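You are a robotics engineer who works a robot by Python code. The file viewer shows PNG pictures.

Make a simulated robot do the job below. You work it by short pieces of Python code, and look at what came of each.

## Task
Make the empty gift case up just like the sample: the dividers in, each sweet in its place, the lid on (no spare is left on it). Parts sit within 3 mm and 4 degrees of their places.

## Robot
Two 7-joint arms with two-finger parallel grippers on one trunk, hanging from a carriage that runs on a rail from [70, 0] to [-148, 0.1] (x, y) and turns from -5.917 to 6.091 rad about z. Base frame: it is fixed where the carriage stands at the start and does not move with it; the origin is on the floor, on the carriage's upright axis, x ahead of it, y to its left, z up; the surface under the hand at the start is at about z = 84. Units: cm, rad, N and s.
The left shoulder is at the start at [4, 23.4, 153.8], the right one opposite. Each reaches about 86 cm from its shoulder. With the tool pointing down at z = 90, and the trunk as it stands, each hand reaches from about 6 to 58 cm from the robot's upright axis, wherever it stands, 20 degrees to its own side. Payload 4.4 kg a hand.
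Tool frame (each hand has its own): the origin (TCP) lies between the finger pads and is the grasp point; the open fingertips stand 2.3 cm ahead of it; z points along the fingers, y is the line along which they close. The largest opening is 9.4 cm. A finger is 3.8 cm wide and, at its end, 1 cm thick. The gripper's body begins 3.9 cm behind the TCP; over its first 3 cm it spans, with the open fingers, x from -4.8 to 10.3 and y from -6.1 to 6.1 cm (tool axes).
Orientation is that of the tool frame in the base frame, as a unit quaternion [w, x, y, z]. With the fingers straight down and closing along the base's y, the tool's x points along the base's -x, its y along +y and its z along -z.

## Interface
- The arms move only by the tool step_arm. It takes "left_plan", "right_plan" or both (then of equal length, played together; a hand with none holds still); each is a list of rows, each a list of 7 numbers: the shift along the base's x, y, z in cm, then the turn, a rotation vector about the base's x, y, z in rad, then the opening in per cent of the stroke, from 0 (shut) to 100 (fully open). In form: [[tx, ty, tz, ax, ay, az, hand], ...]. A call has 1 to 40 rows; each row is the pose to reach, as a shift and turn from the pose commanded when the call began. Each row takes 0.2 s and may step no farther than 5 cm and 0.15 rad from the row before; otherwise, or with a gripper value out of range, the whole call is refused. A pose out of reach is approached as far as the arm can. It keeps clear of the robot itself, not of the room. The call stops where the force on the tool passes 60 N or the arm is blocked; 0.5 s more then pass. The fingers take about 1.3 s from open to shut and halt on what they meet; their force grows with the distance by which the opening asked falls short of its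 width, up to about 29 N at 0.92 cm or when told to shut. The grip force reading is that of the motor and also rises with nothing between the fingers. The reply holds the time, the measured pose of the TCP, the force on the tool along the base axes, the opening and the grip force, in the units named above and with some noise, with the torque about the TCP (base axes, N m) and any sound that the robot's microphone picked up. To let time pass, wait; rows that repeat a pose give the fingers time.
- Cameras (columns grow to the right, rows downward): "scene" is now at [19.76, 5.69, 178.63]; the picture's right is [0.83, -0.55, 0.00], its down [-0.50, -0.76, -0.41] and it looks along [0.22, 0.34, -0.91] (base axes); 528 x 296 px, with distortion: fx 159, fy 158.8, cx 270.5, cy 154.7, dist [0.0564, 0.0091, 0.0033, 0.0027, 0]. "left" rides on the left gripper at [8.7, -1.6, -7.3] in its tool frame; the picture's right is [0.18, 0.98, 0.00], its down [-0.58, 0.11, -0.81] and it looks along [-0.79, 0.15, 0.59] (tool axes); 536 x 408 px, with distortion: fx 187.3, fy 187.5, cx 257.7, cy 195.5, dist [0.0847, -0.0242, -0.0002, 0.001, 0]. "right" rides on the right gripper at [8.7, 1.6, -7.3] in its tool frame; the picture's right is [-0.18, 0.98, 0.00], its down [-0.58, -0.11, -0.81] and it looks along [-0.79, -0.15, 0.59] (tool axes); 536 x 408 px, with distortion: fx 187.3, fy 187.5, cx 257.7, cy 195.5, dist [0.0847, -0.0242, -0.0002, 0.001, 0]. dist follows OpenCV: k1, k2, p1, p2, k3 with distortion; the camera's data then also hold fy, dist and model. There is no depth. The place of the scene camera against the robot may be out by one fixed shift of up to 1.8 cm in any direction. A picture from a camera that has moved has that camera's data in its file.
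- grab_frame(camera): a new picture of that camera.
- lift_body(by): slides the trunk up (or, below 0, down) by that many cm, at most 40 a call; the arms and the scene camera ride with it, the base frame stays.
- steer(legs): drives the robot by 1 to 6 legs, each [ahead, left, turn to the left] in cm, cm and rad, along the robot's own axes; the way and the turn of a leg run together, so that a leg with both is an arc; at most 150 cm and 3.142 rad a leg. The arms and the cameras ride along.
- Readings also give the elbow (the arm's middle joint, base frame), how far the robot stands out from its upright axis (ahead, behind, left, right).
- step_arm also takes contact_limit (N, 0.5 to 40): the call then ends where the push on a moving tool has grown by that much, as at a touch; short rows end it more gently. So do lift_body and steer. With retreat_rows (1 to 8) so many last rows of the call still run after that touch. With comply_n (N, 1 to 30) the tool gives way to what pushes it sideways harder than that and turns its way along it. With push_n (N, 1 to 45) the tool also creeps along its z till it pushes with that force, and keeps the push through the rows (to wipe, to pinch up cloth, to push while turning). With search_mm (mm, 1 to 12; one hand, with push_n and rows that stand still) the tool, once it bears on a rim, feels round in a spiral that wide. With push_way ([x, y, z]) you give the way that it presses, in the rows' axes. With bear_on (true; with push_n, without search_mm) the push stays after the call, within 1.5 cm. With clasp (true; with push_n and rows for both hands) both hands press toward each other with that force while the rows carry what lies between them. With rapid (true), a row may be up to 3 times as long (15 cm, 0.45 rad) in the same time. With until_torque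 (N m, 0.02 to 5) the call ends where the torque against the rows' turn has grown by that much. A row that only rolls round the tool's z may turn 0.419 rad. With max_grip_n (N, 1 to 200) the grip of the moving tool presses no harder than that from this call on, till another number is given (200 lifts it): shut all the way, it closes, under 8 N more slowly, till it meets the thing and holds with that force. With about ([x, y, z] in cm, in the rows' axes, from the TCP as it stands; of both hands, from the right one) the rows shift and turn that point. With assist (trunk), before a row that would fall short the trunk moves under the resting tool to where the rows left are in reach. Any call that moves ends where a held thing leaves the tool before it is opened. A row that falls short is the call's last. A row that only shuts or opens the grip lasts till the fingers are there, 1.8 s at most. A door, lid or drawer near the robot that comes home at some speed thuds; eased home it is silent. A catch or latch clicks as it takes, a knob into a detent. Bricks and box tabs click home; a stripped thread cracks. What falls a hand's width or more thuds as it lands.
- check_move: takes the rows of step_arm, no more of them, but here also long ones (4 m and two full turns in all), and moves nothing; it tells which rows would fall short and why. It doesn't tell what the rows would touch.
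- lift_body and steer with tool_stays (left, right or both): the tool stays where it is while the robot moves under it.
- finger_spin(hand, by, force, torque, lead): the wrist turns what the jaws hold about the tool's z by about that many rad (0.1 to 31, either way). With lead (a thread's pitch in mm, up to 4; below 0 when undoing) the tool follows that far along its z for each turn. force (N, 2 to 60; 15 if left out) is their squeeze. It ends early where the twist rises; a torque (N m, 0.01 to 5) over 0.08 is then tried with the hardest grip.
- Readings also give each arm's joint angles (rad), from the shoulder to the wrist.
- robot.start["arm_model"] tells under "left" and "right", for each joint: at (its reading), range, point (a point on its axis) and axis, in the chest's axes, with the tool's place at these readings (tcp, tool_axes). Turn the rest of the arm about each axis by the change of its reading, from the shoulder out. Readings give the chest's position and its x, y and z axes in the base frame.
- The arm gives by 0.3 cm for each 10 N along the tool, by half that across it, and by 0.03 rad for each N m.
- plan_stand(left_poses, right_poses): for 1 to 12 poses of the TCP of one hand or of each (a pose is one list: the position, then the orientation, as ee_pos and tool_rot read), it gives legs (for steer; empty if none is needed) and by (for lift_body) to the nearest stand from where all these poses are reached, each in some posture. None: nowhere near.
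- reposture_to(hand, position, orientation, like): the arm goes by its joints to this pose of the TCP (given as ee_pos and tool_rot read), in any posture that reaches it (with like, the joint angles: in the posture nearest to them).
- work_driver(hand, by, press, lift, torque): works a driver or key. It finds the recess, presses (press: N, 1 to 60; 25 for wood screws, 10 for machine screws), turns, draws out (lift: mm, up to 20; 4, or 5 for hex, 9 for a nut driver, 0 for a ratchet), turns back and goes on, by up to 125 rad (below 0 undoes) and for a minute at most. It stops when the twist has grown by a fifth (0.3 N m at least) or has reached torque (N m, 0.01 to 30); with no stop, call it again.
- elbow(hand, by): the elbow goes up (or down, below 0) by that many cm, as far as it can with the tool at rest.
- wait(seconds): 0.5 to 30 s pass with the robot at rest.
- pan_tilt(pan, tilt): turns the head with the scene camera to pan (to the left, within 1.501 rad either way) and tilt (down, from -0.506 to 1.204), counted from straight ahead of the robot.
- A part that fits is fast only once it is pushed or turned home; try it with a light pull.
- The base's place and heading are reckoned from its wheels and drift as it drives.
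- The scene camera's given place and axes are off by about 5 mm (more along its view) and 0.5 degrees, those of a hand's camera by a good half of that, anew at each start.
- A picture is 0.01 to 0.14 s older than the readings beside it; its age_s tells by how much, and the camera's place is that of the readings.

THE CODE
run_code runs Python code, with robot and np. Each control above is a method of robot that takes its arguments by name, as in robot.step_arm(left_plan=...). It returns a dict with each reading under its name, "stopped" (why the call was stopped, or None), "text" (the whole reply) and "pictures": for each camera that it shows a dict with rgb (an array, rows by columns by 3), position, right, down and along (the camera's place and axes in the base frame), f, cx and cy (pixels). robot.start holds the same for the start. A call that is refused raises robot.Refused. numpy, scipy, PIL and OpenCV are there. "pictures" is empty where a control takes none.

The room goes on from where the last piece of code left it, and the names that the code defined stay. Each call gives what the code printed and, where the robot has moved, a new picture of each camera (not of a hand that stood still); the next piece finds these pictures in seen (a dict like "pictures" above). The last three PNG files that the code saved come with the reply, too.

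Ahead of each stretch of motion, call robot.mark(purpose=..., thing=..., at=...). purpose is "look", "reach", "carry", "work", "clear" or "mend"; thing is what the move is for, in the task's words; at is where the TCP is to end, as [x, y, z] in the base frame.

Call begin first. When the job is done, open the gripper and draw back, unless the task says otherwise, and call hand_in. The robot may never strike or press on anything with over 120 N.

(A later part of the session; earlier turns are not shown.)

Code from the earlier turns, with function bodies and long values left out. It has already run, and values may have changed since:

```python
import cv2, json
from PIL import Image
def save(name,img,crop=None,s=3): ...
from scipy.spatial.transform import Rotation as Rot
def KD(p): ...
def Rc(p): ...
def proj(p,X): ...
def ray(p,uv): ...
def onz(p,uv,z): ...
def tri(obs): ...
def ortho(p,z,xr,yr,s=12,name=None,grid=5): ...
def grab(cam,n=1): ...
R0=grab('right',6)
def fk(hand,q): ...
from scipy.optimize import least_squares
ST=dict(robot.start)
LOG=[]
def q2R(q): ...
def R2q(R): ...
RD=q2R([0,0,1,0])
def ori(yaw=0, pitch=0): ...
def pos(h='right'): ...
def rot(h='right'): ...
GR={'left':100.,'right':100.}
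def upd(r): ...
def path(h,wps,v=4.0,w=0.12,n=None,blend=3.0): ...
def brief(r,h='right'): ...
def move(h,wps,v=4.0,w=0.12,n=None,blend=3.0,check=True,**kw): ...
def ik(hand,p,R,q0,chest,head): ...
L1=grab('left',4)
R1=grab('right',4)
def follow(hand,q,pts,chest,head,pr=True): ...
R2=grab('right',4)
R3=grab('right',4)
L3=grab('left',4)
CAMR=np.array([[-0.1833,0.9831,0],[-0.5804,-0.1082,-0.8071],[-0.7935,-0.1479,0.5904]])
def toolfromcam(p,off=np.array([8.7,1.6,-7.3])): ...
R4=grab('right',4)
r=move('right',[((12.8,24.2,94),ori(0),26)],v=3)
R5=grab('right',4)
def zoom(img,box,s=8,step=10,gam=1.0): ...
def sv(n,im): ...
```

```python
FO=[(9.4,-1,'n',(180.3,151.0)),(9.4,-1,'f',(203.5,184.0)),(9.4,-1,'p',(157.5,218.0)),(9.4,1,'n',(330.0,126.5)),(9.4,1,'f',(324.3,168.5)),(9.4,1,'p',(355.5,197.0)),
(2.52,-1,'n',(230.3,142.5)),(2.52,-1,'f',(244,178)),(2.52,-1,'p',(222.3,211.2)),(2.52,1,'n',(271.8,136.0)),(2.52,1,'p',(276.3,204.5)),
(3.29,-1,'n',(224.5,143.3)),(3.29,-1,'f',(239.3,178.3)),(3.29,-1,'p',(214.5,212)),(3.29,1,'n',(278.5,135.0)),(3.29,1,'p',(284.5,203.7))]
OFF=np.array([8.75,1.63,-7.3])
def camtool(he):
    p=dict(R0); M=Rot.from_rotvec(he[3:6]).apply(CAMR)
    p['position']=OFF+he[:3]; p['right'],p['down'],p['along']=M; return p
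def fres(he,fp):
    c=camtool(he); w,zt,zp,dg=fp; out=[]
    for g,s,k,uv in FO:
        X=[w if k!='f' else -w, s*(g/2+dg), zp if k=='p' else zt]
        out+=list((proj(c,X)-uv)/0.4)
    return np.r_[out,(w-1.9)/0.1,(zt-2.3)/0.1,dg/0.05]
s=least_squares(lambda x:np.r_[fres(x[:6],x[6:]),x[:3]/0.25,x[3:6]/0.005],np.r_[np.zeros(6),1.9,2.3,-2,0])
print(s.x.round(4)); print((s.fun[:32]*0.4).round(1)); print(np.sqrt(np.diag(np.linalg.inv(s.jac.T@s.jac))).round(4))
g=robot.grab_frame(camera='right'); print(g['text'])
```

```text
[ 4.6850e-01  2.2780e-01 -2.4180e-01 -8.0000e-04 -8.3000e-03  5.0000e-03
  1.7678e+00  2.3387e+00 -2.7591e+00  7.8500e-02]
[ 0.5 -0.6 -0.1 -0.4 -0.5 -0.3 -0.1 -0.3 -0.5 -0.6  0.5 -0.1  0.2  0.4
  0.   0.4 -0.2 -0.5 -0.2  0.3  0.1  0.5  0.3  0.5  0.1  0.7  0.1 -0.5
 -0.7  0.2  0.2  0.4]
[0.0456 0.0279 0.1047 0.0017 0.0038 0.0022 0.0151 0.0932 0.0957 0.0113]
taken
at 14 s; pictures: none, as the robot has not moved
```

```python
HE=s.x[:6].copy(); FP=s.x[6:].copy()
def corr(p,he=None,dv=None):
    he=HE if he is None else he
    t,Rt=toolfromcam(p,OFF)
    if dv is not None: t=t+dv[:3]; Rt=Rot.from_rotvec(dv[3:6])*Rt
    c=dict(p); c['position']=t+Rt.apply(OFF+he[:3]); c['right'],c['down'],c['along']=(Rt*Rot.from_rotvec(he[3:6])).apply(CAMR)
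    c['tcp']=t;c['Rt']=Rt
    return c
def samp(p,X,lin=False):
    uv=proj(p,X).astype(np.float32); sh=uv.shape[:-1]
    u=uv.reshape(-1,sh[-1],2)
    im=cv2.remap(p['rgb'].astype(np.float32),u[...,0],u[...,1],cv2.INTER_CUBIC).reshape(sh+(3,))
    ok=(uv[...,0]>1)&(uv[...,0]<534)&(uv[...,1]>1)&(uv[...,1]<406)
    return im,ok
def yel(im): return (im[...,0]+im[...,1])/2-im[...,2]
def strip_center(p,a,n,d,hw=0.7,hl=0.4):
    # gold strip near a, running along d; search along n
    ts=np.linspace(-hw,hw,57); ls=np.linspace(-hl,hl,7)
    im,ok=samp(p,a+ts[None,:,None]*n+ls[:,None,None]*d)
    if not ok.all(): return None
    y=yel(im).mean(0); i=y.argmax(); base=max(y[:i+1].min(),y[i:].min())
    if y[i]-base<20: return None
    th=(y[i]+base)/2
    l=i
    while l>0 and y[l]>th:l-=1
    r=i
    while r<56 and y[r]>th:r+=1
    tl=np.interp(th,[y[l],y[l+1]],[ts[l],ts[l+1]]); tr=np.interp(th,[y[r],y[r-1]],[ts[r],ts[r-1]])
    return a+n*(tl+tr)/2,tr-tl
def gap_center(p,a,d,n,hw=0.9):
    ts=np.linspace(-hw,hw,73); ls=np.linspace(-0.08,0.08,3)
    im,ok=samp(p,a+ts[None,:,None]*d+ls[:,None,None]*n)
    if not ok.all(): return None
    y=yel(im).mean(0); i=12+y[12:-12].argmin()
    hl=y[:i].max(); hr=y[i:].max()
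    if min(hl,hr)-y[i]<15: return None
    l=i; 
    while l>0 and y[l]<(hl+y[i])/2:l-=1
    r=i
    while r<72 and y[r]<(hr+y[i])/2:r+=1
    tl=np.interp((hl+y[i])/2,[y[l+1],y[l]],[ts[l+1],ts[l]]); tr=np.interp((hr+y[i])/2,[y[r-1],y[r]],[ts[r-1],ts[r]])
    return a+d*(tl+tr)/2,tr-tl
ex,ey,ez=np.eye(3)
DY=[20.3,24.25,28.2,32.1,36.0]
DOBS=[]
for vn,p in [('R3',R3),('R4',R4),('R5',R5)]:
    for k,y in enumerate(DY):
        xs=[10.55,15.85] if k%2==0 else [7.9,13.2,18.4]
        for j,x in enumerate(xs):
            if vn=='R5' and k<2 and x>14: continue
            cs=[strip_center(p,np.array([x+dx,y,86.8]),ey,ex) for dx in(-1.3,1.3)]
            if any(c is None for c in cs): continue
            yy=np.mean([c[0][1] for c in cs])
            g=gap_center(p,np.array([x,yy,86.8]),ex,ey)
            if g is None: continue
            DOBS.append((vn,k,j,proj(p,g[0]))); print(vn,k,j,g[0].round(2),round(g[1],2),round(cs[0][1],2))
V={'R3':R3,'R4':R4,'R5':R5}
def dres(x,pr=False):
    he=x[:6]; fp=x[6:10]; z,pit,yaw=x[10:13]; cx=x[13:18]; cy=x[18:23]; dv=x[23:].reshape(-1,6)
    C={n:corr(V[n],he,dv[i]) for i,n in enumerate(V)}; out=[]
    for vn,k,j,uv in DOBS:
        t=(j-0.5)*pit if k%2==0 else (j-1)*pit
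        out+=list((proj(C[vn],[cx[k]+t,cy[k]+t*yaw,z])-uv)/0.4)
    if pr: print(np.round(np.array(out)*0.4,1))
    return np.r_[out,fres(he,fp)*0.7,he[:3]/0.25,he[3:]/0.005,(dv/[.04,.04,.04,.001,.001,.001]).ravel()]
s2=least_squares(dres,np.r_[HE,FP,86.8,5.25,0,[13.2]*5,DY,np.zeros(18)])
print(s2.x[:23].round(4)); print(s2.x[23:].reshape(-1,6).round(4)); dres(s2.x,True);print(np.sqrt(np.diag(np.linalg.inv(s2.jac.T@s2.jac)))[:23].round(4))
```

```text
R3 0 1 [16.16 20.32 86.8 ] 0.69 0.43
R3 1 1 [13.48 24.25 86.8 ] 0.67 0.45
R3 1 2 [18.78 24.27 86.8 ] 0.66 0.47
R3 2 1 [16.12 28.23 86.8 ] 0.73 0.47
R3 3 2 [18.7  32.18 86.8 ] 0.65 0.5
R3 4 1 [16.07 36.1  86.8 ] 0.72 0.45
R4 0 1 [15.91 20.4  86.8 ] 0.75 0.39
R4 1 1 [13.24 24.3  86.8 ] 0.67 0.41
R4 1 2 [18.49 24.32 86.8 ] 0.69 0.44
R4 2 1 [15.86 28.22 86.8 ] 0.78 0.42
R4 3 1 [13.17 32.12 86.8 ] 0.63 0.4
R4 3 2 [18.42 32.12 86.8 ] 0.66 0.45
R4 4 1 [15.82 36.02 86.8 ] 0.73 0.43
R5 0 0 [10.61 20.45 86.8 ] 0.7 0.38
R5 1 0 [ 7.98 24.26 86.8 ] 0.64 0.32
R5 1 1 [13.18 24.32 86.8 ] 0.64 0.36
R5 2 0 [10.57 28.13 86.8 ] 0.71 0.33
R5 2 1 [15.75 28.17 86.8 ] 0.71 0.38
R5 3 1 [13.1 32.  86.8] 0.63 0.36
R5 3 2 [18.27 32.01 86.8 ] 0.71 0.39
R5 4 0 [10.49 35.82 86.8 ] 0.71 0.39
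R5 4 1 [15.67 35.83 86.8 ] 0.7 0.41
[ 4.06000e-01  2.31700e-01 -2.50600e-01  8.00000e-04 -2.10000e-03
  4.20000e-03  1.75510e+00  2.38090e+00 -2.73590e+00  7.53000e-02
  8.64663e+01  5.42260e+00  3.20000e-03  1.32212e+01  1.32014e+01
  1.32071e+01  1.31482e+01  1.31713e+01  2.04829e+01  2.44948e+01
  2.85106e+01  3.25185e+01  3.65204e+01]
[[-0.0686 -0.0047 -0.0363 -0.0003  0.001   0.0003]
 [ 0.0643 -0.0665  0.0126 -0.0006 -0.0007 -0.0003]
 [ 0.0043  0.0712  0.0237  0.0005 -0.0001 -0.    ]]
[ 0.1 -0.2  0.  -0.3  0.1 -0.1 -0.1 -0.1 -0.1 -0.  -0.2 -0.2 -0.1  0.1
 -0.2  0.2 -0.   0.2 -0.1  0.1 -0.2 -0.   0.   0.2  0.  -0.1 -0.   0.
  0.1  0.  -0.1 -0.1  0.1 -0.1  0.1  0.1  0.1 -0.1  0.2 -0.  -0.   0.1
  0.2  0.2]
[0.0552 0.0334 0.1332 0.002  0.0034 0.0028 0.0204 0.125  0.1265 0.0159
 0.1798 0.0431 0.0044 0.0968 0.0972 0.0987 0.1018 0.1046 0.0508 0.0425
 0.0526 0.0711 0.0945]
at 14 s; pictures: none, as the robot has not moved
```

```python
HE=s2.x[:6].copy()
print(tri([(corr(R3),proj(R3,[24.72,37.43,86])),(corr(R4),proj(R4,[23.55,36.56,86.8])),(corr(R5),proj(R5,[22.4,36.42,86.8]))]))
def side(p,o,a,b,ar,br,s=50,gam=0.7,grid=1):
    A=np.arange(ar[0],ar[1],1/s);B=np.arange(br[1],br[0],-1/s)
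    X=np.array(o,float)+A[None,:,None]*a+B[:,None,None]*b
    im,ok=samp(p,X); im=(255*(np.clip(im,0,255)/255)**gam).astype(np.uint8); im=np.ascontiguousarray(im)
    for x in np.arange(np.ceil(ar[0]/grid)*grid,ar[1],grid):
        c=int(round((x-ar[0])*s)); cv2.putText(im,'%g'%x,(c+1,10),0,0.4,(255,0,0),1)
        for y in np.arange(np.ceil(br[0]/grid)*grid,br[1],grid): cv2.circle(im,(c,int(round((br[1]-y)*s))),1,(0,255,255),-1)
    for y in np.arange(np.ceil(br[0]/grid)*grid,br[1],grid): cv2.putText(im,'%g'%y,(1,int(round((br[1]-y)*s))+4),0,0.4,(255,0,0),1)
    return im
sv('a.png',np.vstack([side(corr(R5),(0,36.35,0),ex,ez,(6,27),(83,88),60),side(corr(R4),(0,36.35,0),ex,ez,(6,27),(83,88),60),side(corr(R4),(0,32.35,0),ex,ez,(6,27),(83,88),60),side(corr(R5),(0,32.35,0),ex,ez,(6,27),(83,88),60)]))
sv('b.png',side(corr(R1),(0,0,87.5),ex,ey,(33,61),(-5,18),45))
sv('c.png',side(L1,(0,0,87.5),ex,ey,(33,61),(-5,18),45))
```

```text
(array([25.68679999, 38.69470374, 84.27186737]), [array([-0. , -0.5]), array([-0.7,  0.8]), array([ 0.8, -0.1])])
at 14 s; pictures: a.png, b.png, c.png
```

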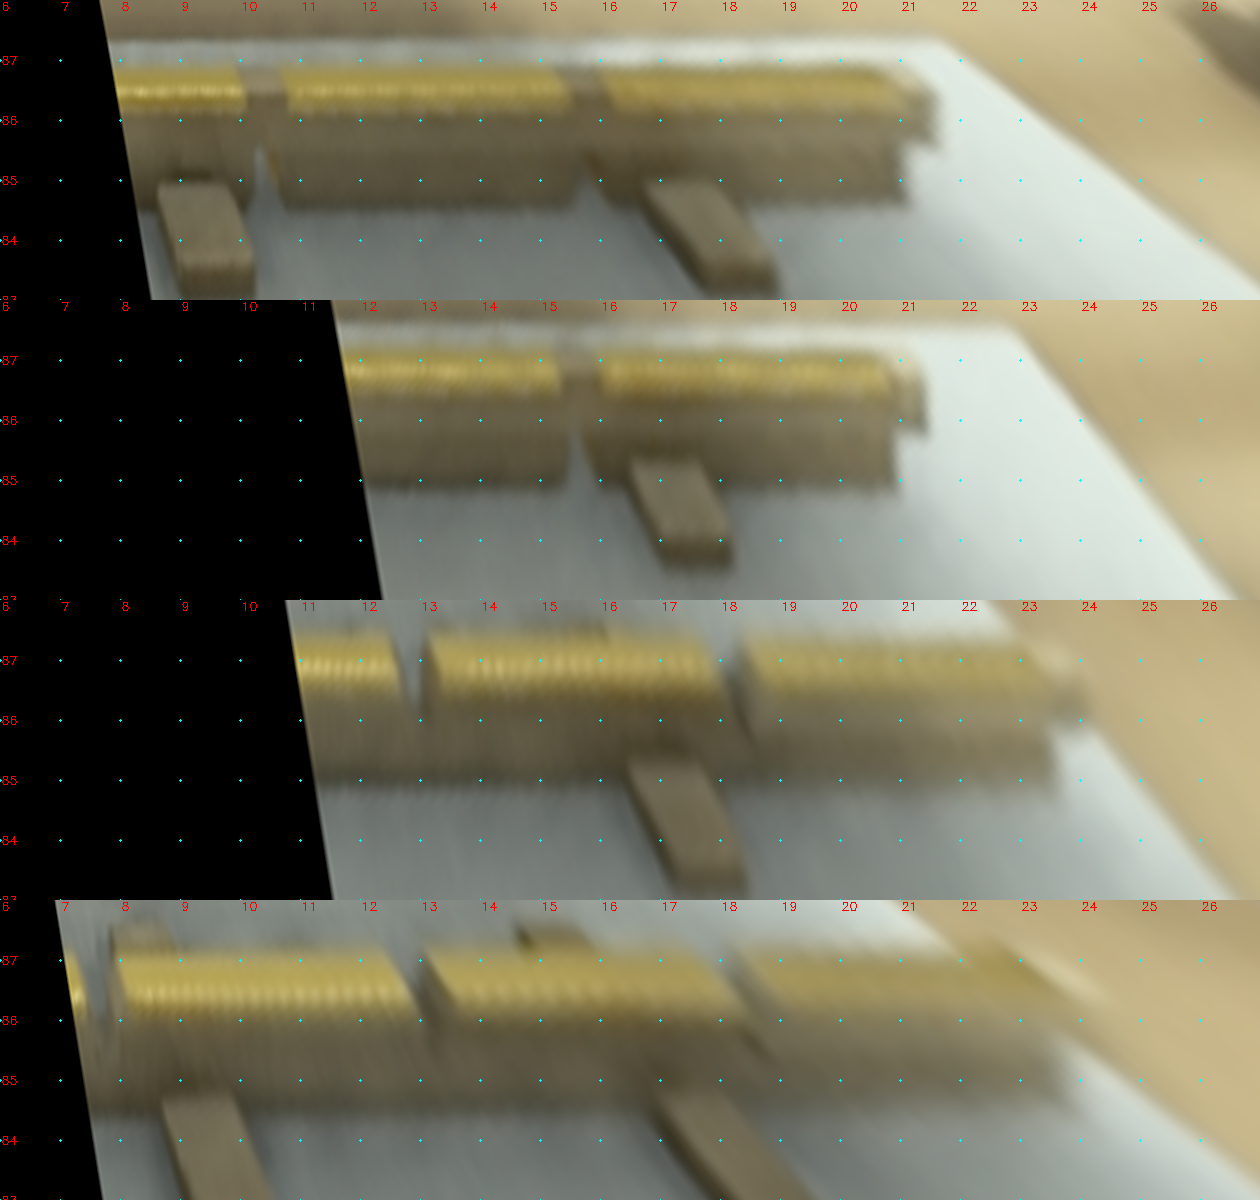

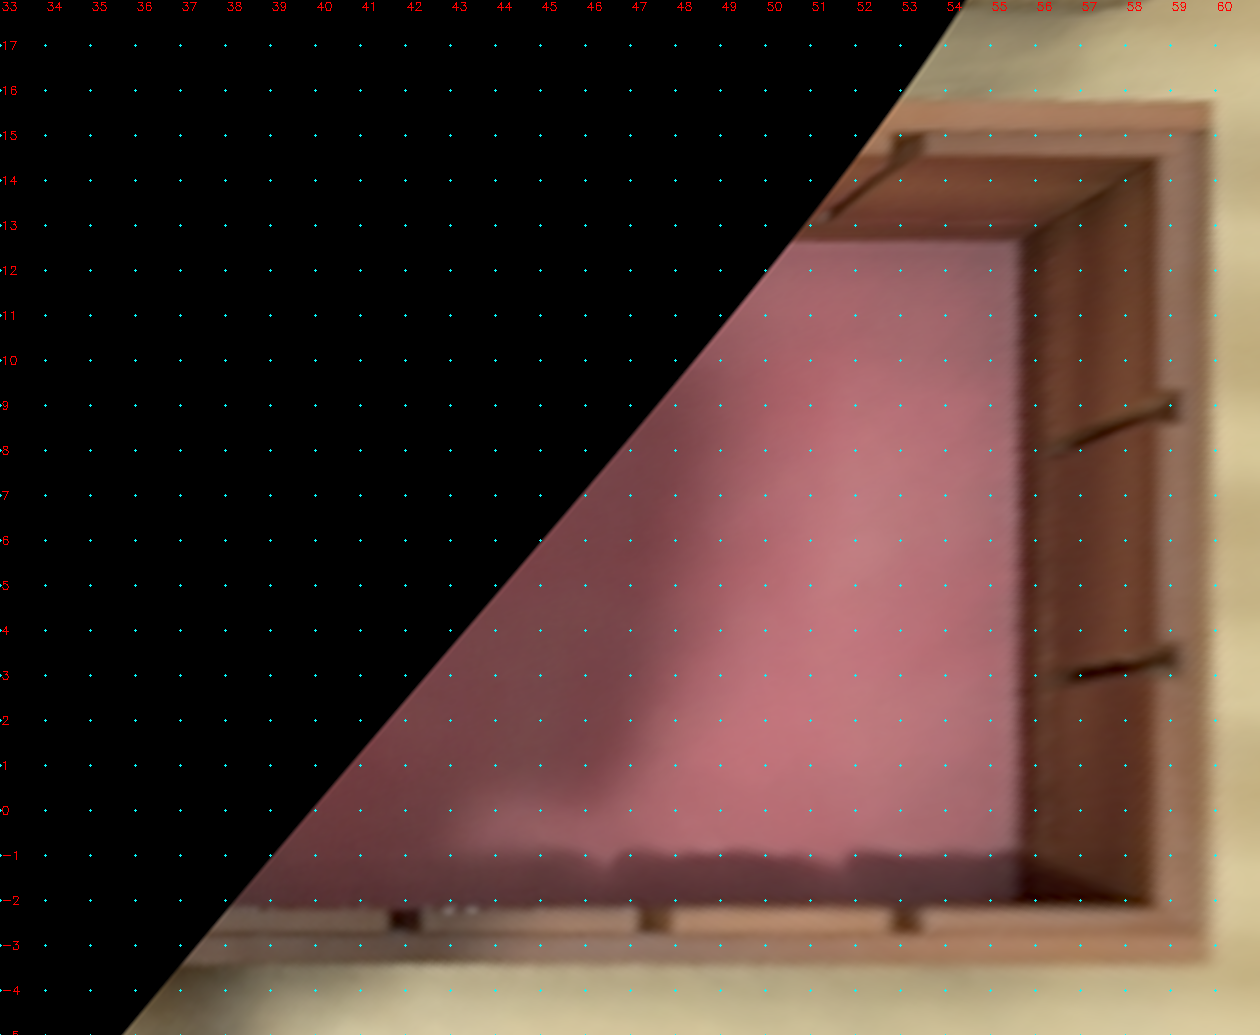

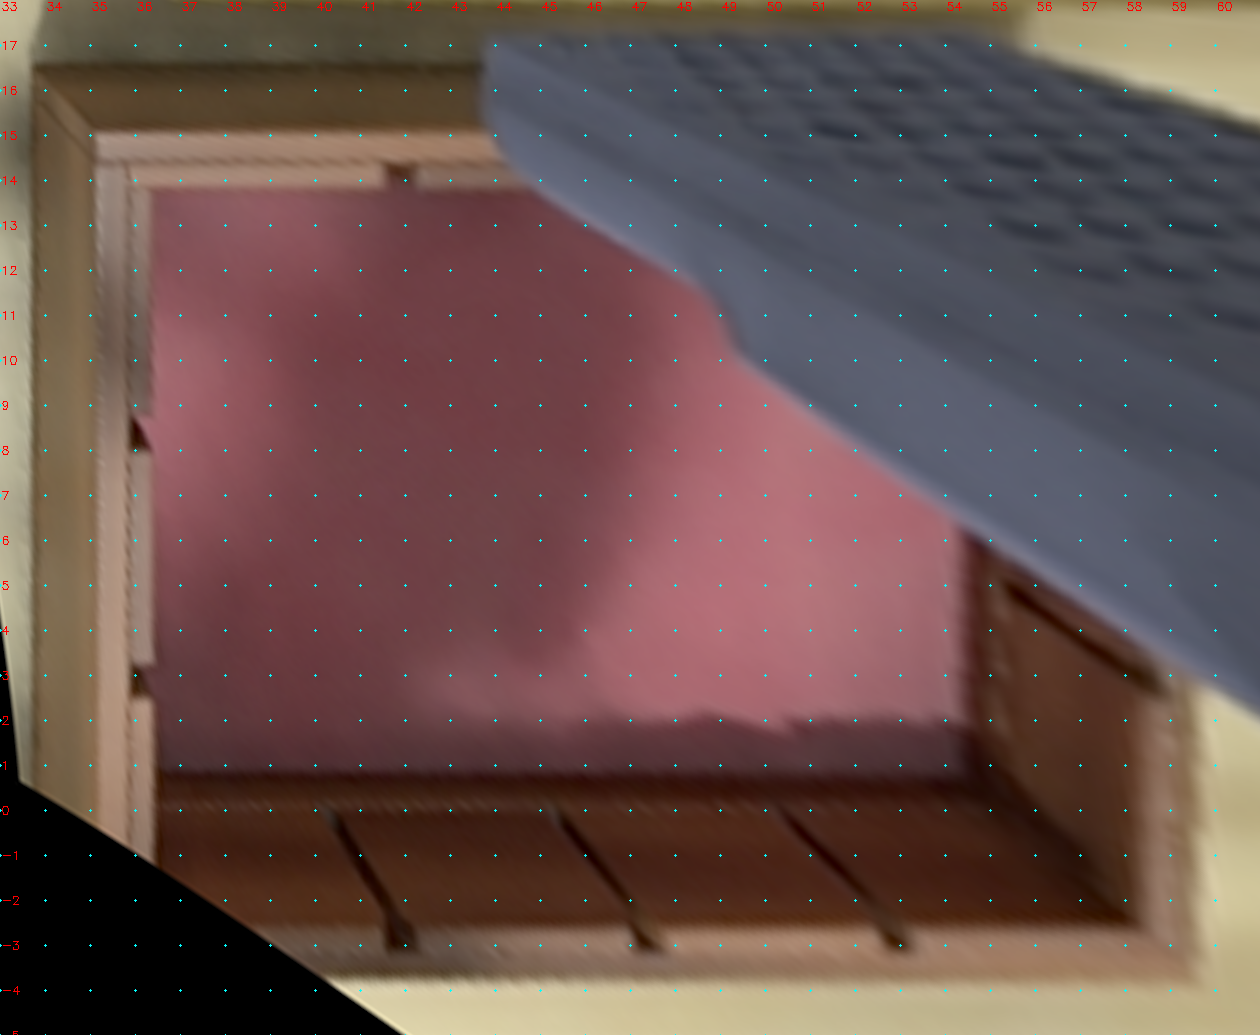

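```python
for p,r in [(R3,LOG[3]),(R4,LOG[4]),(R5,LOG[5])]:
    c=corr(p); ax=np.array(r['chest axes']).T; f=fk('right',np.array(r['right_joint angles']))
    print((np.array(r['right_ee_pos'])-c['tcp']).round(2),(ax@f[0]+r['chest position']-c['tcp']).round(2),(ax@f[0]+[-8.05,-0.02,r['chest position'][2]]-c['tcp']).round(2),(c['Rt']*RD.inv()).as_euler('ZYX').round(4),r['chest axes'])
robot.mark(purpose='reach',thing='first long divider',at=[13.2,24.5,87.5])
r=move('right',[((13.2,24.5,91.5),ori(0.001),20),((13.2,24.5,87.5),None,20)],v=1.6)
R6=grab('right',3)
c=corr(R6); print(c['tcp'],(c['Rt']*RD.inv()).as_euler('ZYX').round(4))
sv('a.png',side(c,(0,0,86.47),ex,ey,(4,25),(19,34),60))
```

```text
[ 0.05 -0.04 -0.14] [ 0.18 -0.07 -0.1 ] [ 0.03 -0.09 -0.1 ] [-0.0043  0.0058  0.0015] [[0.3635, 0.9316, 0.0], [-0.9316, 0.3635, 0.0], [0.0, 0.0, 1.0]]
[ 0.22 -0.18 -0.07] [ 0.13 -0.11  0.04] [ 0.17 -0.1   0.04] [-0.0045  0.0077  0.0037] [[0.3635, 0.9316, 0.0], [-0.9316, 0.3635, 0.0], [0.0, 0.0, 1.0]]
[0.25 0.03 0.01] [ 0.09 -0.06  0.11] [ 0.14 -0.04  0.11] [0.0036 0.0054 0.0016] [[0.3635, 0.9316, -0.0001], [-0.9316, 0.3635, 0.0001], [0.0001, 0.0001, 1.0]]
t 15.6 stop None pos [13.19, 24.55, 87.65] ypr [ 0.    -0.004 -0.004] F [-0.7, -0.3, 0.3] M [0.02, -0.03, 0.0] gap 1.88 gf 0.0 elbow [24.03, -5.46, 111.18] q [0.01, 0.279, -0.752, 1.616, 0.209, -1.44, 1.939] chest [-8.09, -0.03, 147.79]
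   > right joints allow a turn about the tool's z of: [1.571, -6.283]
[13.1236072  24.61430639 87.56950657] [ 0.0019 -0.0042 -0.0017]
at 16 s; pictures: scene, right, a.png
```

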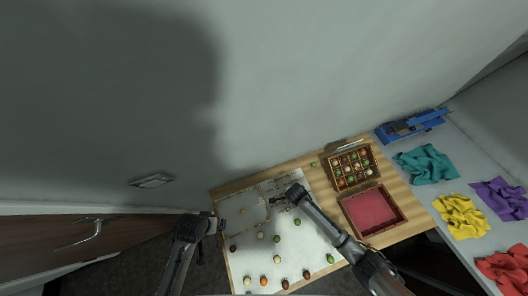

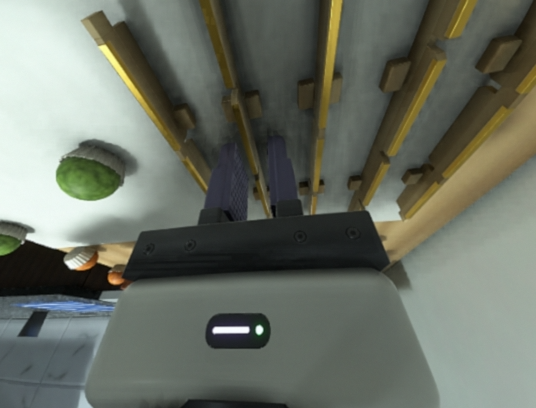

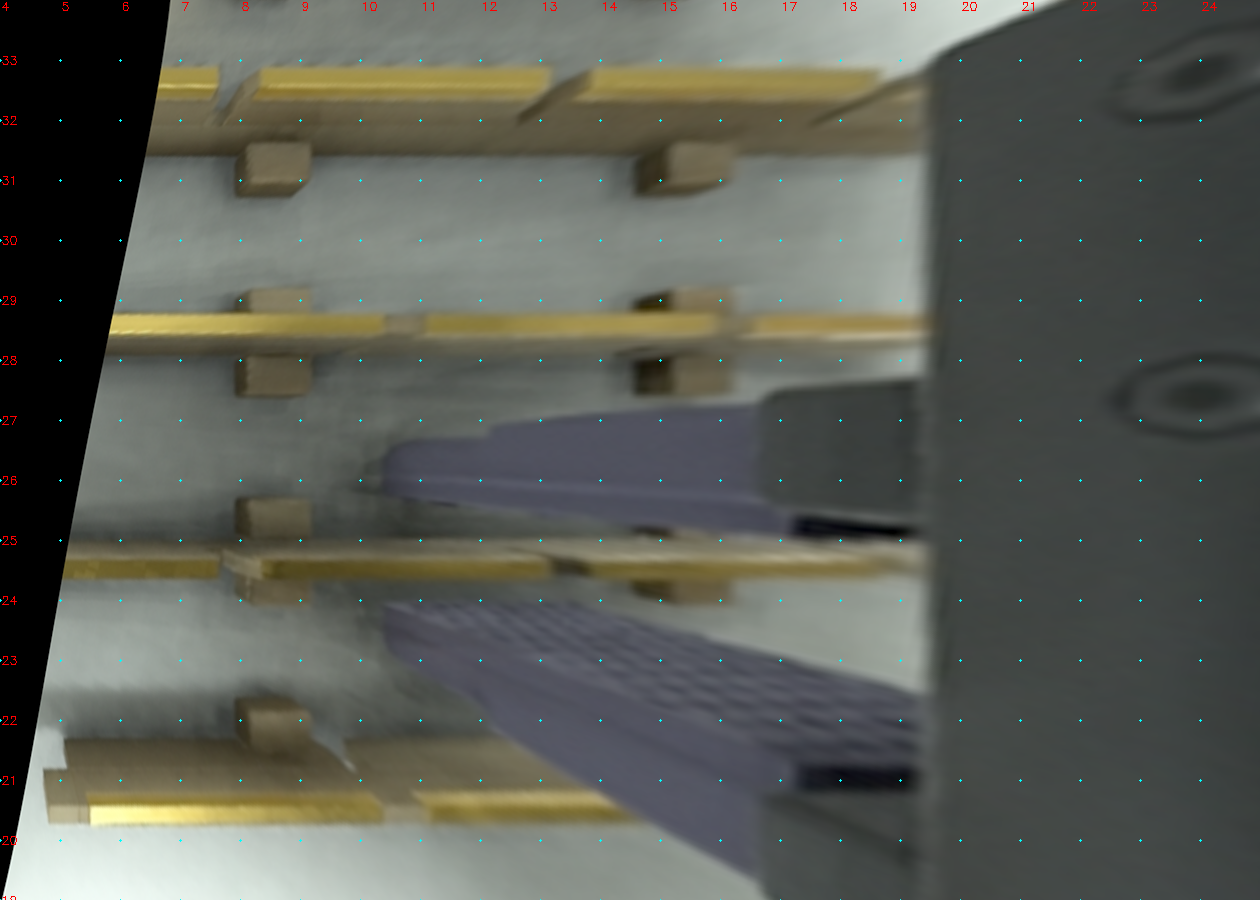

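```python
def fused(r=None,p=None,h='right'):
    r=ST if r is None else r
    ax=np.array(r['chest axes']).T; f=fk(h,np.array(r[h+'_joint angles']))
    ps=[np.array(r[h+'_ee_pos'])-[0.12,-0.06,0], ax@f[0]+r['chest position']-[0.12,-0.06,0.04]]
    Rs=[q2R(r[h+'_tool_rot']),Rot.from_matrix(ax@f[1])]
    if p is not None:
        t,Rt=toolfromcam(p,OFF); ps.append(t); Rs.append(Rt)
    return np.mean(ps,0),Rot.concatenate(Rs).mean(),ps,Rs
def ypr(R): return (R*RD.inv()).as_euler('ZYX').round(4)
def grip(g,h='right',**kw):
    r=upd(robot.step_arm(**{h+'_plan':[[0,0,0,0,0,0,g]]},**kw)); GR[h]=g; brief(r,h); return r
robot.mark(purpose='reach',thing='first long divider',at=[13.2,24.5,87.5])
r=grip(0)
R7=grab('right',3)
c=corr(R7); f=fused(p=R7); print(np.round(f[2],2),[ypr(x) for x in f[3]])
sv('a.png',side(c,(0,0,86.47),ex,ey,(4,25),(19,34),60))
```

```text
t 16.4 stop None pos [13.18, 24.56, 87.67] ypr [-0.004 -0.006 -0.004] F [0.3, -0.3, -0.1] M [0.0, -0.01, -0.01] gap 0.23 gf 28.7 elbow [24.03, -5.46, 111.18] q [0.009, 0.279, -0.75, 1.618, 0.208, -1.44, 1.943] chest [-8.09, -0.04, 147.79]
   > right joints allow a turn about the tool's z of: [1.571, -6.283]
[[13.06 24.62 87.67]
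 [12.99 24.55 87.55]
 [13.09 24.49 87.63]] [array([-0.004, -0.006, -0.004]), array([-0.0046, -0.0049, -0.0035]), array([-0.0036, -0.0024, -0.0031])]
at 16 s; pictures: scene, right, a.png
```

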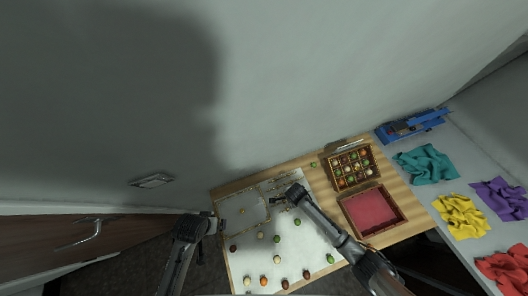

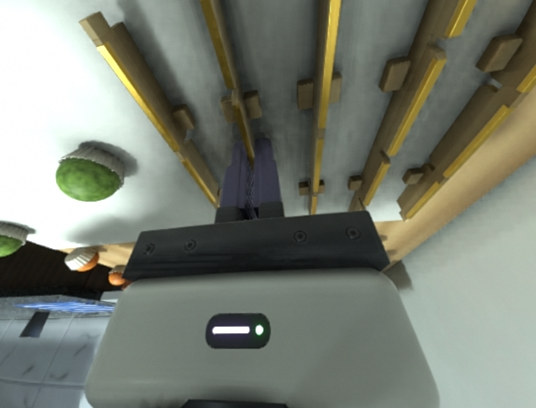

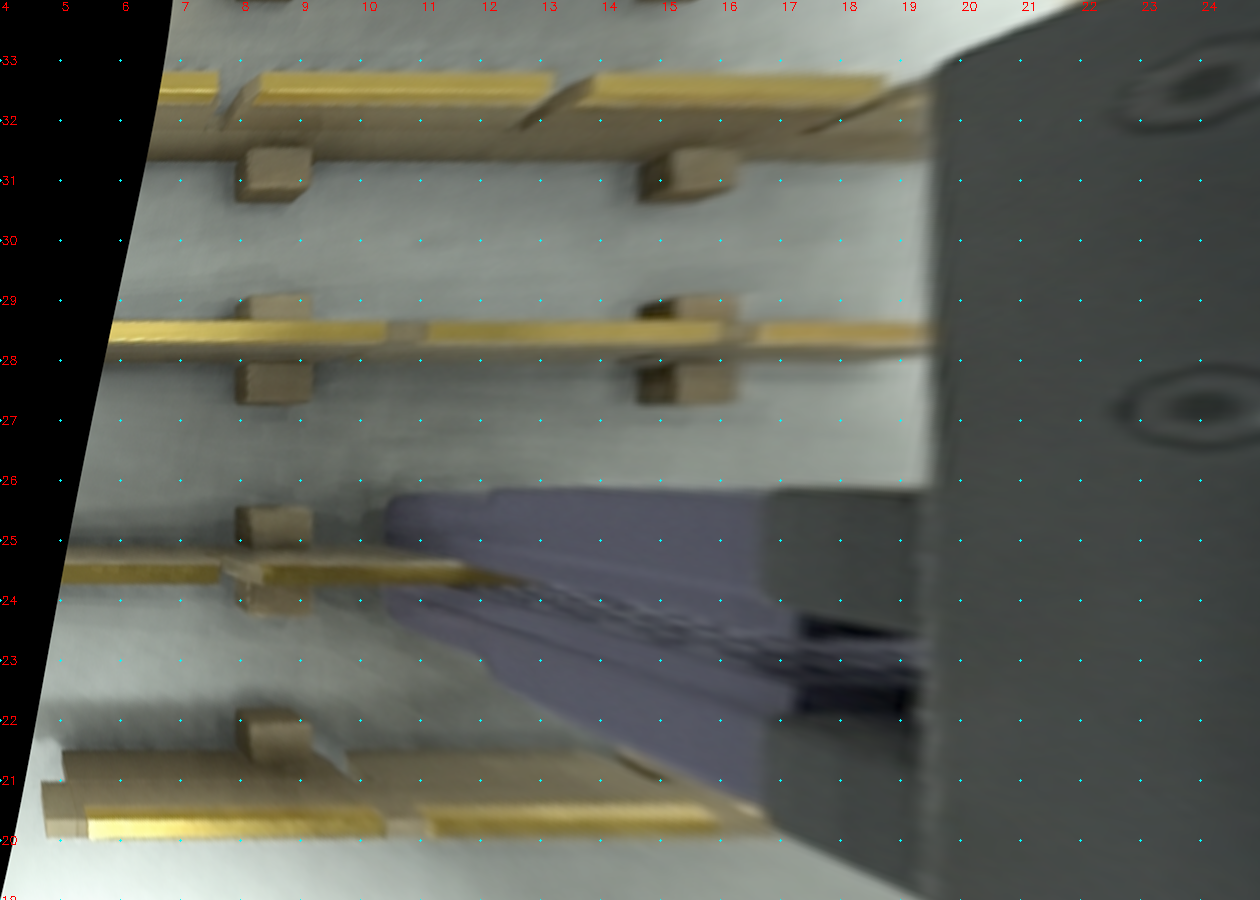

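```python
robot.mark(purpose='carry',thing='first long divider',at=[47.4,8.6,87.6])
r=move('right',[((13.2,24.55,92.5),ori(0)),((22,17,97),ori(0)),((38,9,97),ori(0))],v=3.2,blend=2.5)
C1=grab('right',4); RC1=dict(r)
f=fused(p=C1); print(np.round(f[2],2),[ypr(x) for x in f[3]])
sv('a.png',side(corr(C1),(0,0,88.2),ex,ey,(33,61),(-5,18),50))
sv('b.png',zoom(C1['rgb'],(60,0,420,240),4,step=20,gam=0.7))
```

```text
t 19.4 stop None pos [37.97, 8.91, 96.96] ypr [-0.004  0.004  0.002] F [-0.2, -0.1, -0.2] M [0.0, -0.02, 0.0] gap 0.25 gf 28.5 elbow [41.27, -20.96, 126.11] q [-0.386, 0.956, -0.311, 1.986, 0.7, -1.237, 1.745] chest [-8.08, -0.04, 147.81]
   > right joints allow a turn about the tool's z of: [2.443, -5.236]
[[37.85  8.97 96.96]
 [37.7   8.98 96.89]
 [37.81  9.04 97.04]] [array([-0.004,  0.004,  0.002]), array([-0.0024,  0.0057,  0.0027]), array([-0.0036,  0.0045,  0.0007])]
at 19 s; pictures: scene, right, a.png, b.png
```

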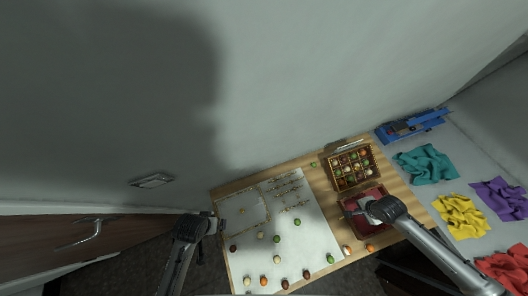

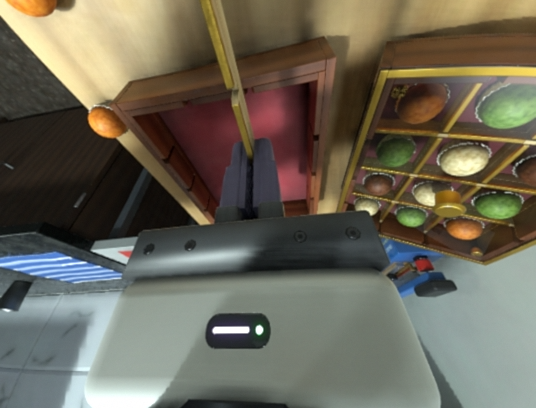

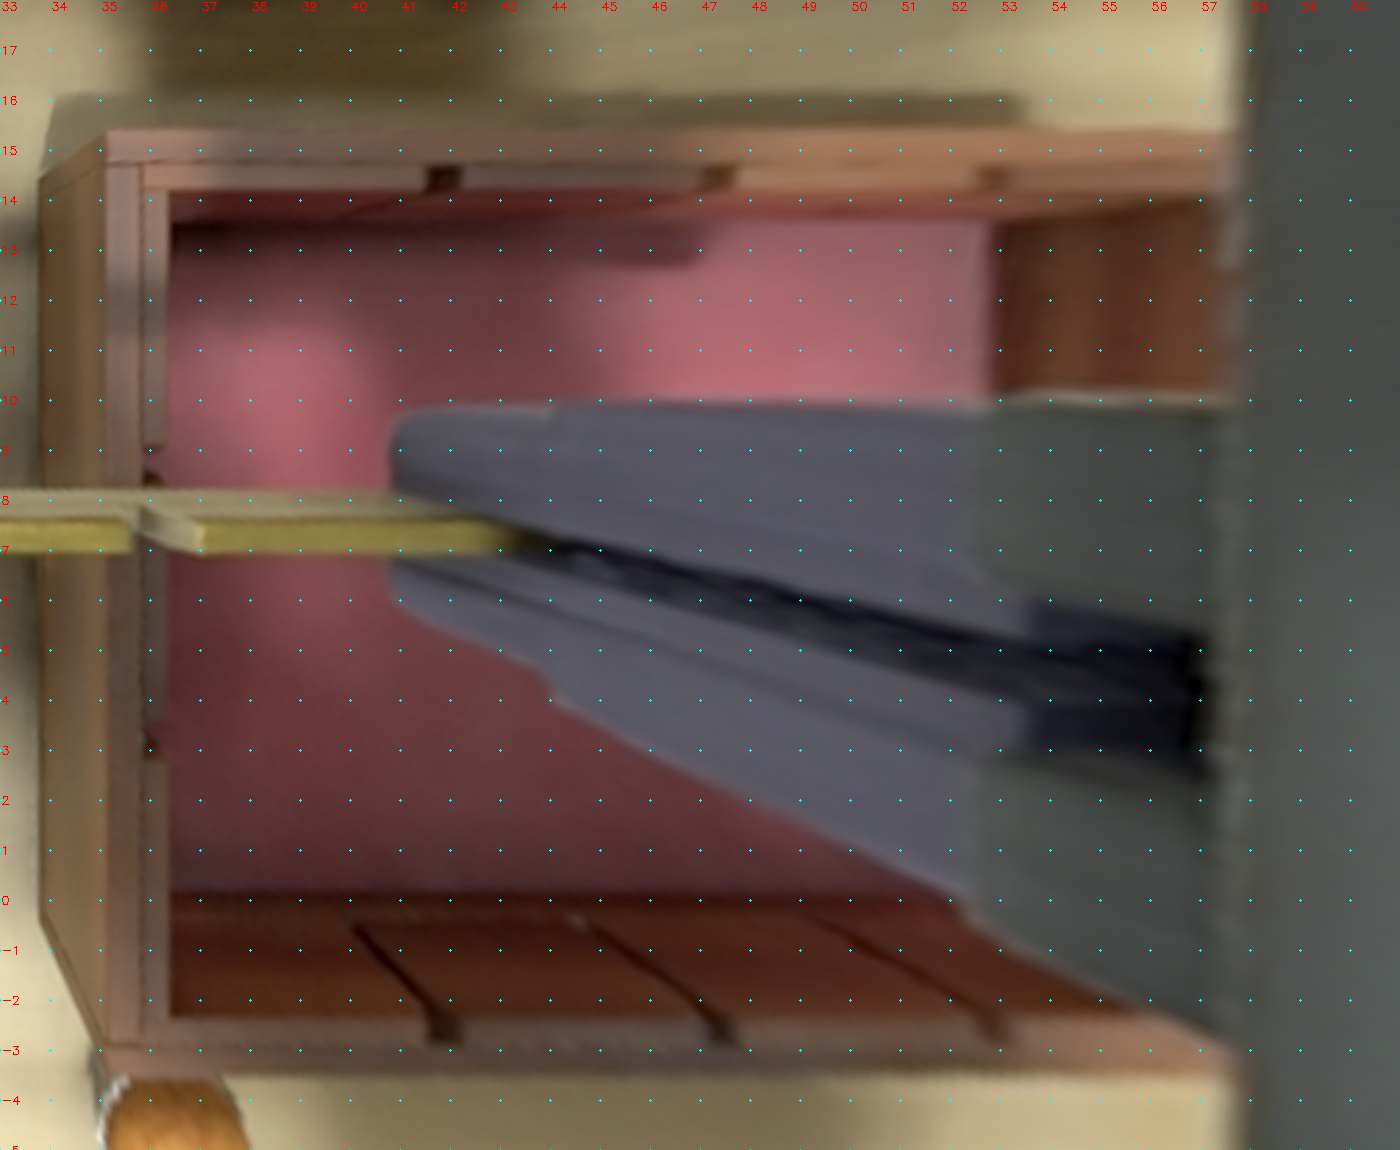

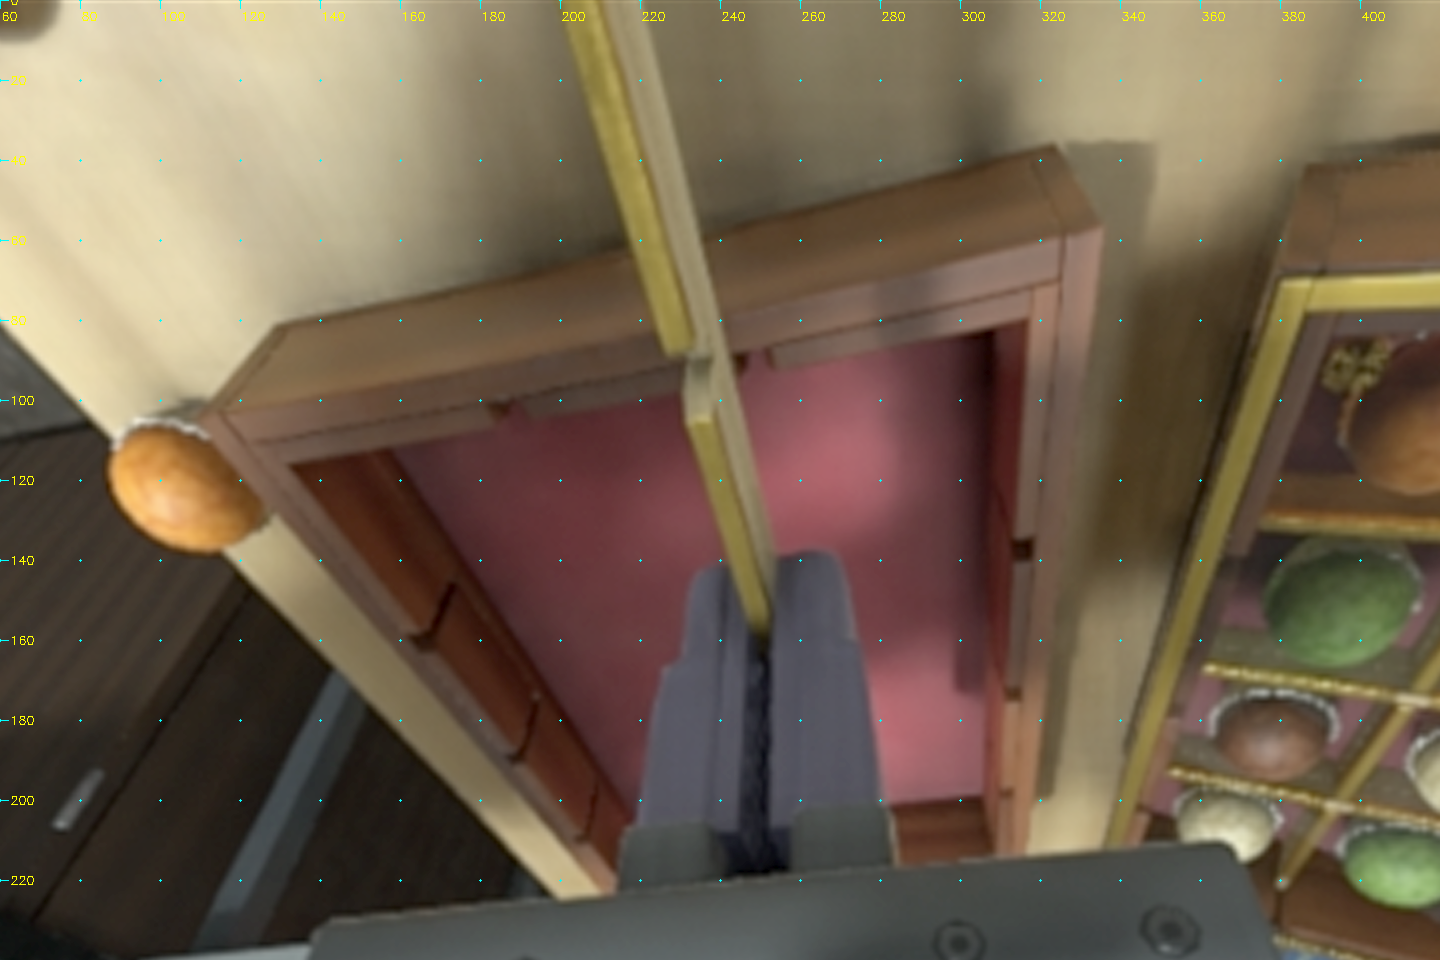

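```python
def gmask(gap,extra=None):
    c=camtool(HE); m=np.zeros((408,536),np.uint8)
    def box(xr,yr,zr):
        P=np.array([[x,y,z] for x in xr for y in yr for z in zr]); uv=proj(c,P)
        cv2.fillConvexPoly(m,cv2.convexHull(uv.astype(np.int32)),1)
    for s_ in(-1,1):
        box((-1.9,1.9),(s_*gap/2,s_*(gap/2+1.15)),(2.4,-3)); box((-1.9,1.9),(s_*gap/2,s_*(gap/2+1.45)),(0.8,-4)); box((-2.1,2.1),(s_*gap/2,s_*(gap/2+1.7)),(-2.4,-4))
    cv2.fillConvexPoly(m,np.array([[135,227],[372,207],[450,408],[75,408]],np.int32),1)
    if extra:
        for e in extra: box(*e)
    return cv2.dilate(m,np.ones((5,5),np.uint8))
def edge_at(c,m,a,n,d,hw=0.3,hl=0.35,thr=40,sign=0):
    ts=np.linspace(-hw,hw,41); ls=np.linspace(-hl,hl,7)
    X=a+ts[None,:,None]*n+ls[:,None,None]*d
    im,ok=samp(c,X)
    if not ok.all(): return None
    uv=proj(c,X).round().astype(int)
    if m is not None and m[uv[...,1],uv[...,0]].any(): return None
    y=np.sqrt(np.clip(im,1,255)*128).mean(0); g=np.gradient(y,ts,axis=0)
    g=np.linalg.norm(g,axis=1) if sign==0 else np.clip(sign*g.mean(1)*1.7,0,None)
    i=g.argmax()
    if i<4 or i>36 or g[i]<thr: return None
    w=np.clip(g-0.6*g[i],0,None); l=i
    while l>0 and w[l]>0:l-=1
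    r=i
    while r<40 and w[r]>0:r+=1
    t=(w[l:r+1]*ts[l:r+1]).sum()/w[l:r+1].sum()
    P=a+t*n; uv=proj(c,P); 
    j1=(proj(c,P+0.01*n)-uv)/0.01; j2=(proj(c,P+0.01*d)-uv)/0.01
    sc=abs(j1[0]*j2[1]-j1[1]*j2[0])/np.linalg.norm(j2)
    return uv,sc
# case params: cx,cy,yaw,z,pitch,a,b,A,B,depth,slot half width
CP=np.array([47.38,5.94,0.0,88.2,5.5,11.0,8.28,12.25,9.45,3.7,0.36])
def cval(cp,key):
    k,s_,i=key
    if k=='a':return s_*cp[5]
    if k=='b':return s_*cp[6]
    if k=='A':return s_*cp[7]
    if k=='B':return s_*cp[8]
    if k=='fa':return s_*cp[5]
    if k=='fb':return s_*cp[6]
    if k in('sx','sy'):return i*cp[4]+s_*cp[10]
AXI={'a':0,'A':0,'fa':0,'sx':0,'b':1,'B':1,'fb':1,'sy':1}
def case_obs(c,m,cp,hw=0.28,floor=True,slots=True):
    u=np.array([np.cos(cp[2]),np.sin(cp[2]),0]);v=np.array([-u[1],u[0],0]);o=np.array([cp[0],cp[1],cp[3]]); out=[]
    def add(key,P,n,d,**k):
        e=edge_at(c,m,P,n,d,**k)
        if e: out.append((key,e[0],e[1]))
    cam=np.array([(c['position']-o)@u,(c['position']-o)@v])
    for s_ in(-1,1):
        for t in [-9.7,-8.3,-6.9,-4.1,-2.75,-1.4,1.4,2.75,4.1,6.9,8.3,9.7]:
            for k in ['b','B']: add((k,s_,0),o+t*u+cval(cp,(k,s_,0))*v,v,u,hw=hw)
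            if floor and s_*cam[1]<cp[6]-2: add(('fb',s_,0),o+t*u+s_*cp[6]*v-cp[9]*ez,v,u,hw=hw+.1,thr=30)
        for t in [-6.9,-5.5,-4.1,-1.4,0,1.4,4.1,5.5,6.9]:
            for k in ['a','A']: add((k,s_,0),o+t*v+cval(cp,(k,s_,0))*u,u,v,hw=hw)
            if floor and s_*cam[0]<cp[5]-2: add(('fa',s_,0),o+t*v+s_*cp[5]*u-cp[9]*ez,u,v,hw=hw+.2,thr=30)
        for e_ in((-1,1) if slots else ()):
            for i in(-1,0,1): add(('sx',e_,i),o+cval(cp,('sx',e_,i))*u+s_*(cp[6]+0.27)*v,u,v,hw=hw,hl=0.08,sign=e_)
            for i in(-.5,.5): add(('sy',e_,i),o+cval(cp,('sy',e_,i))*v+s_*(cp[5]+0.27)*u,v,u,hw=hw,hl=0.08,sign=e_)
    return out
def case_res(c,cp,obs):
    uv=np.array([o[1] for o in obs]); d=ray(c,uv)
    z=np.array([cp[3]-(cp[9] if o[0][0][0]=='f' else 0) for o in obs])
    P=c['position']+d*((z-c['position'][2])/d[:,2])[:,None]
    L=(P[:,:2]-cp[:2])@np.array([[np.cos(cp[2]),-np.sin(cp[2])],[np.sin(cp[2]),np.cos(cp[2])]])
    return np.array([(L[i,AXI[o[0][0]]]-cval(cp,o[0]))*o[2] for i,o in enumerate(obs)])
def fcorr(p,r,he=None,dv=None):
    """camera placed on the fused tool pose"""
    he=HE if he is None else he
    if 'ft' not in p: f=fused(r,p); p['ft']=f[0]; p['fR']=f[1]
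    t,Rt=p['ft'],p['fR']
    if dv is not None: t=t+dv[:3]; Rt=Rot.from_rotvec(dv[3:6])*Rt
    c=dict(p); c['position']=t+Rt.apply(OFF+he[:3]); c['right'],c['down'],c['along']=(Rt*Rot.from_rotvec(he[3:6])).apply(CAMR)
    c['tcp']=t;c['Rt']=Rt
    return c
for p,r in [(R0,robot.start),(R1,LOG[0]),(R2,LOG[1]),(R3,LOG[3]),(R4,LOG[4]),(R5,LOG[5]),(R6,LOG[6]),(R7,LOG[7]),(C1,RC1)]: fcorr(p,r)
DIVBOX=[((-12,12),(-0.25,0.25),(0.9,3.3))]
m=gmask(0.3,DIVBOX)
O1=case_obs(fcorr(C1,None),m,CP)
s=least_squares(lambda x:case_res(fcorr(C1,None),np.r_[x[:3],88.2,x[3:]],O1),np.delete(CP,3),loss='soft_l1',f_scale=0.3)
print(s.x.round(3),len(O1),np.std(s.fun))
def showobs(p,obs,box=(60,0,420,240),s=4):
    im=zoom(p['rgb'],box,s,step=0,gam=0.7)
    for o in obs: cv2.circle(im,(int(round((o[1][0]-box[0])*s)),int(round((o[1][1]-box[1])*s))),2,(0,255,0),-1)
    return im
sv('a.png',showobs(C1,O1))
cpR1=np.array([47.4,6.05,0,88.15,5.5,11.0,8.25,12.2,9.4,3.7,.36])
OR1=case_obs(fcorr(R1,None),gmask(5.6),cpR1,hw=0.35)
s=least_squares(lambda x:case_res(fcorr(R1,None),np.r_[x[:3],88.2,x[3:]],OR1),np.delete(CP,3),loss='soft_l1',f_scale=0.3)
print(s.x.round(3),len(OR1),np.std(s.fun))
sv('b.png',showobs(R1,OR1,(260,0,536,150),5))
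```

```text
[47.289  5.939  0.     5.483 11.001  8.236 12.218  9.434  3.741  0.375] 75 0.5600148015400918
[4.7193e+01 6.0000e+00 1.0000e-03 5.4770e+00 1.0908e+01 8.1580e+00
 1.2127e+01 9.3970e+00 3.7890e+00 3.5900e-01] 53 0.2041988626967132
at 19 s; pictures: a.png, b.png
```

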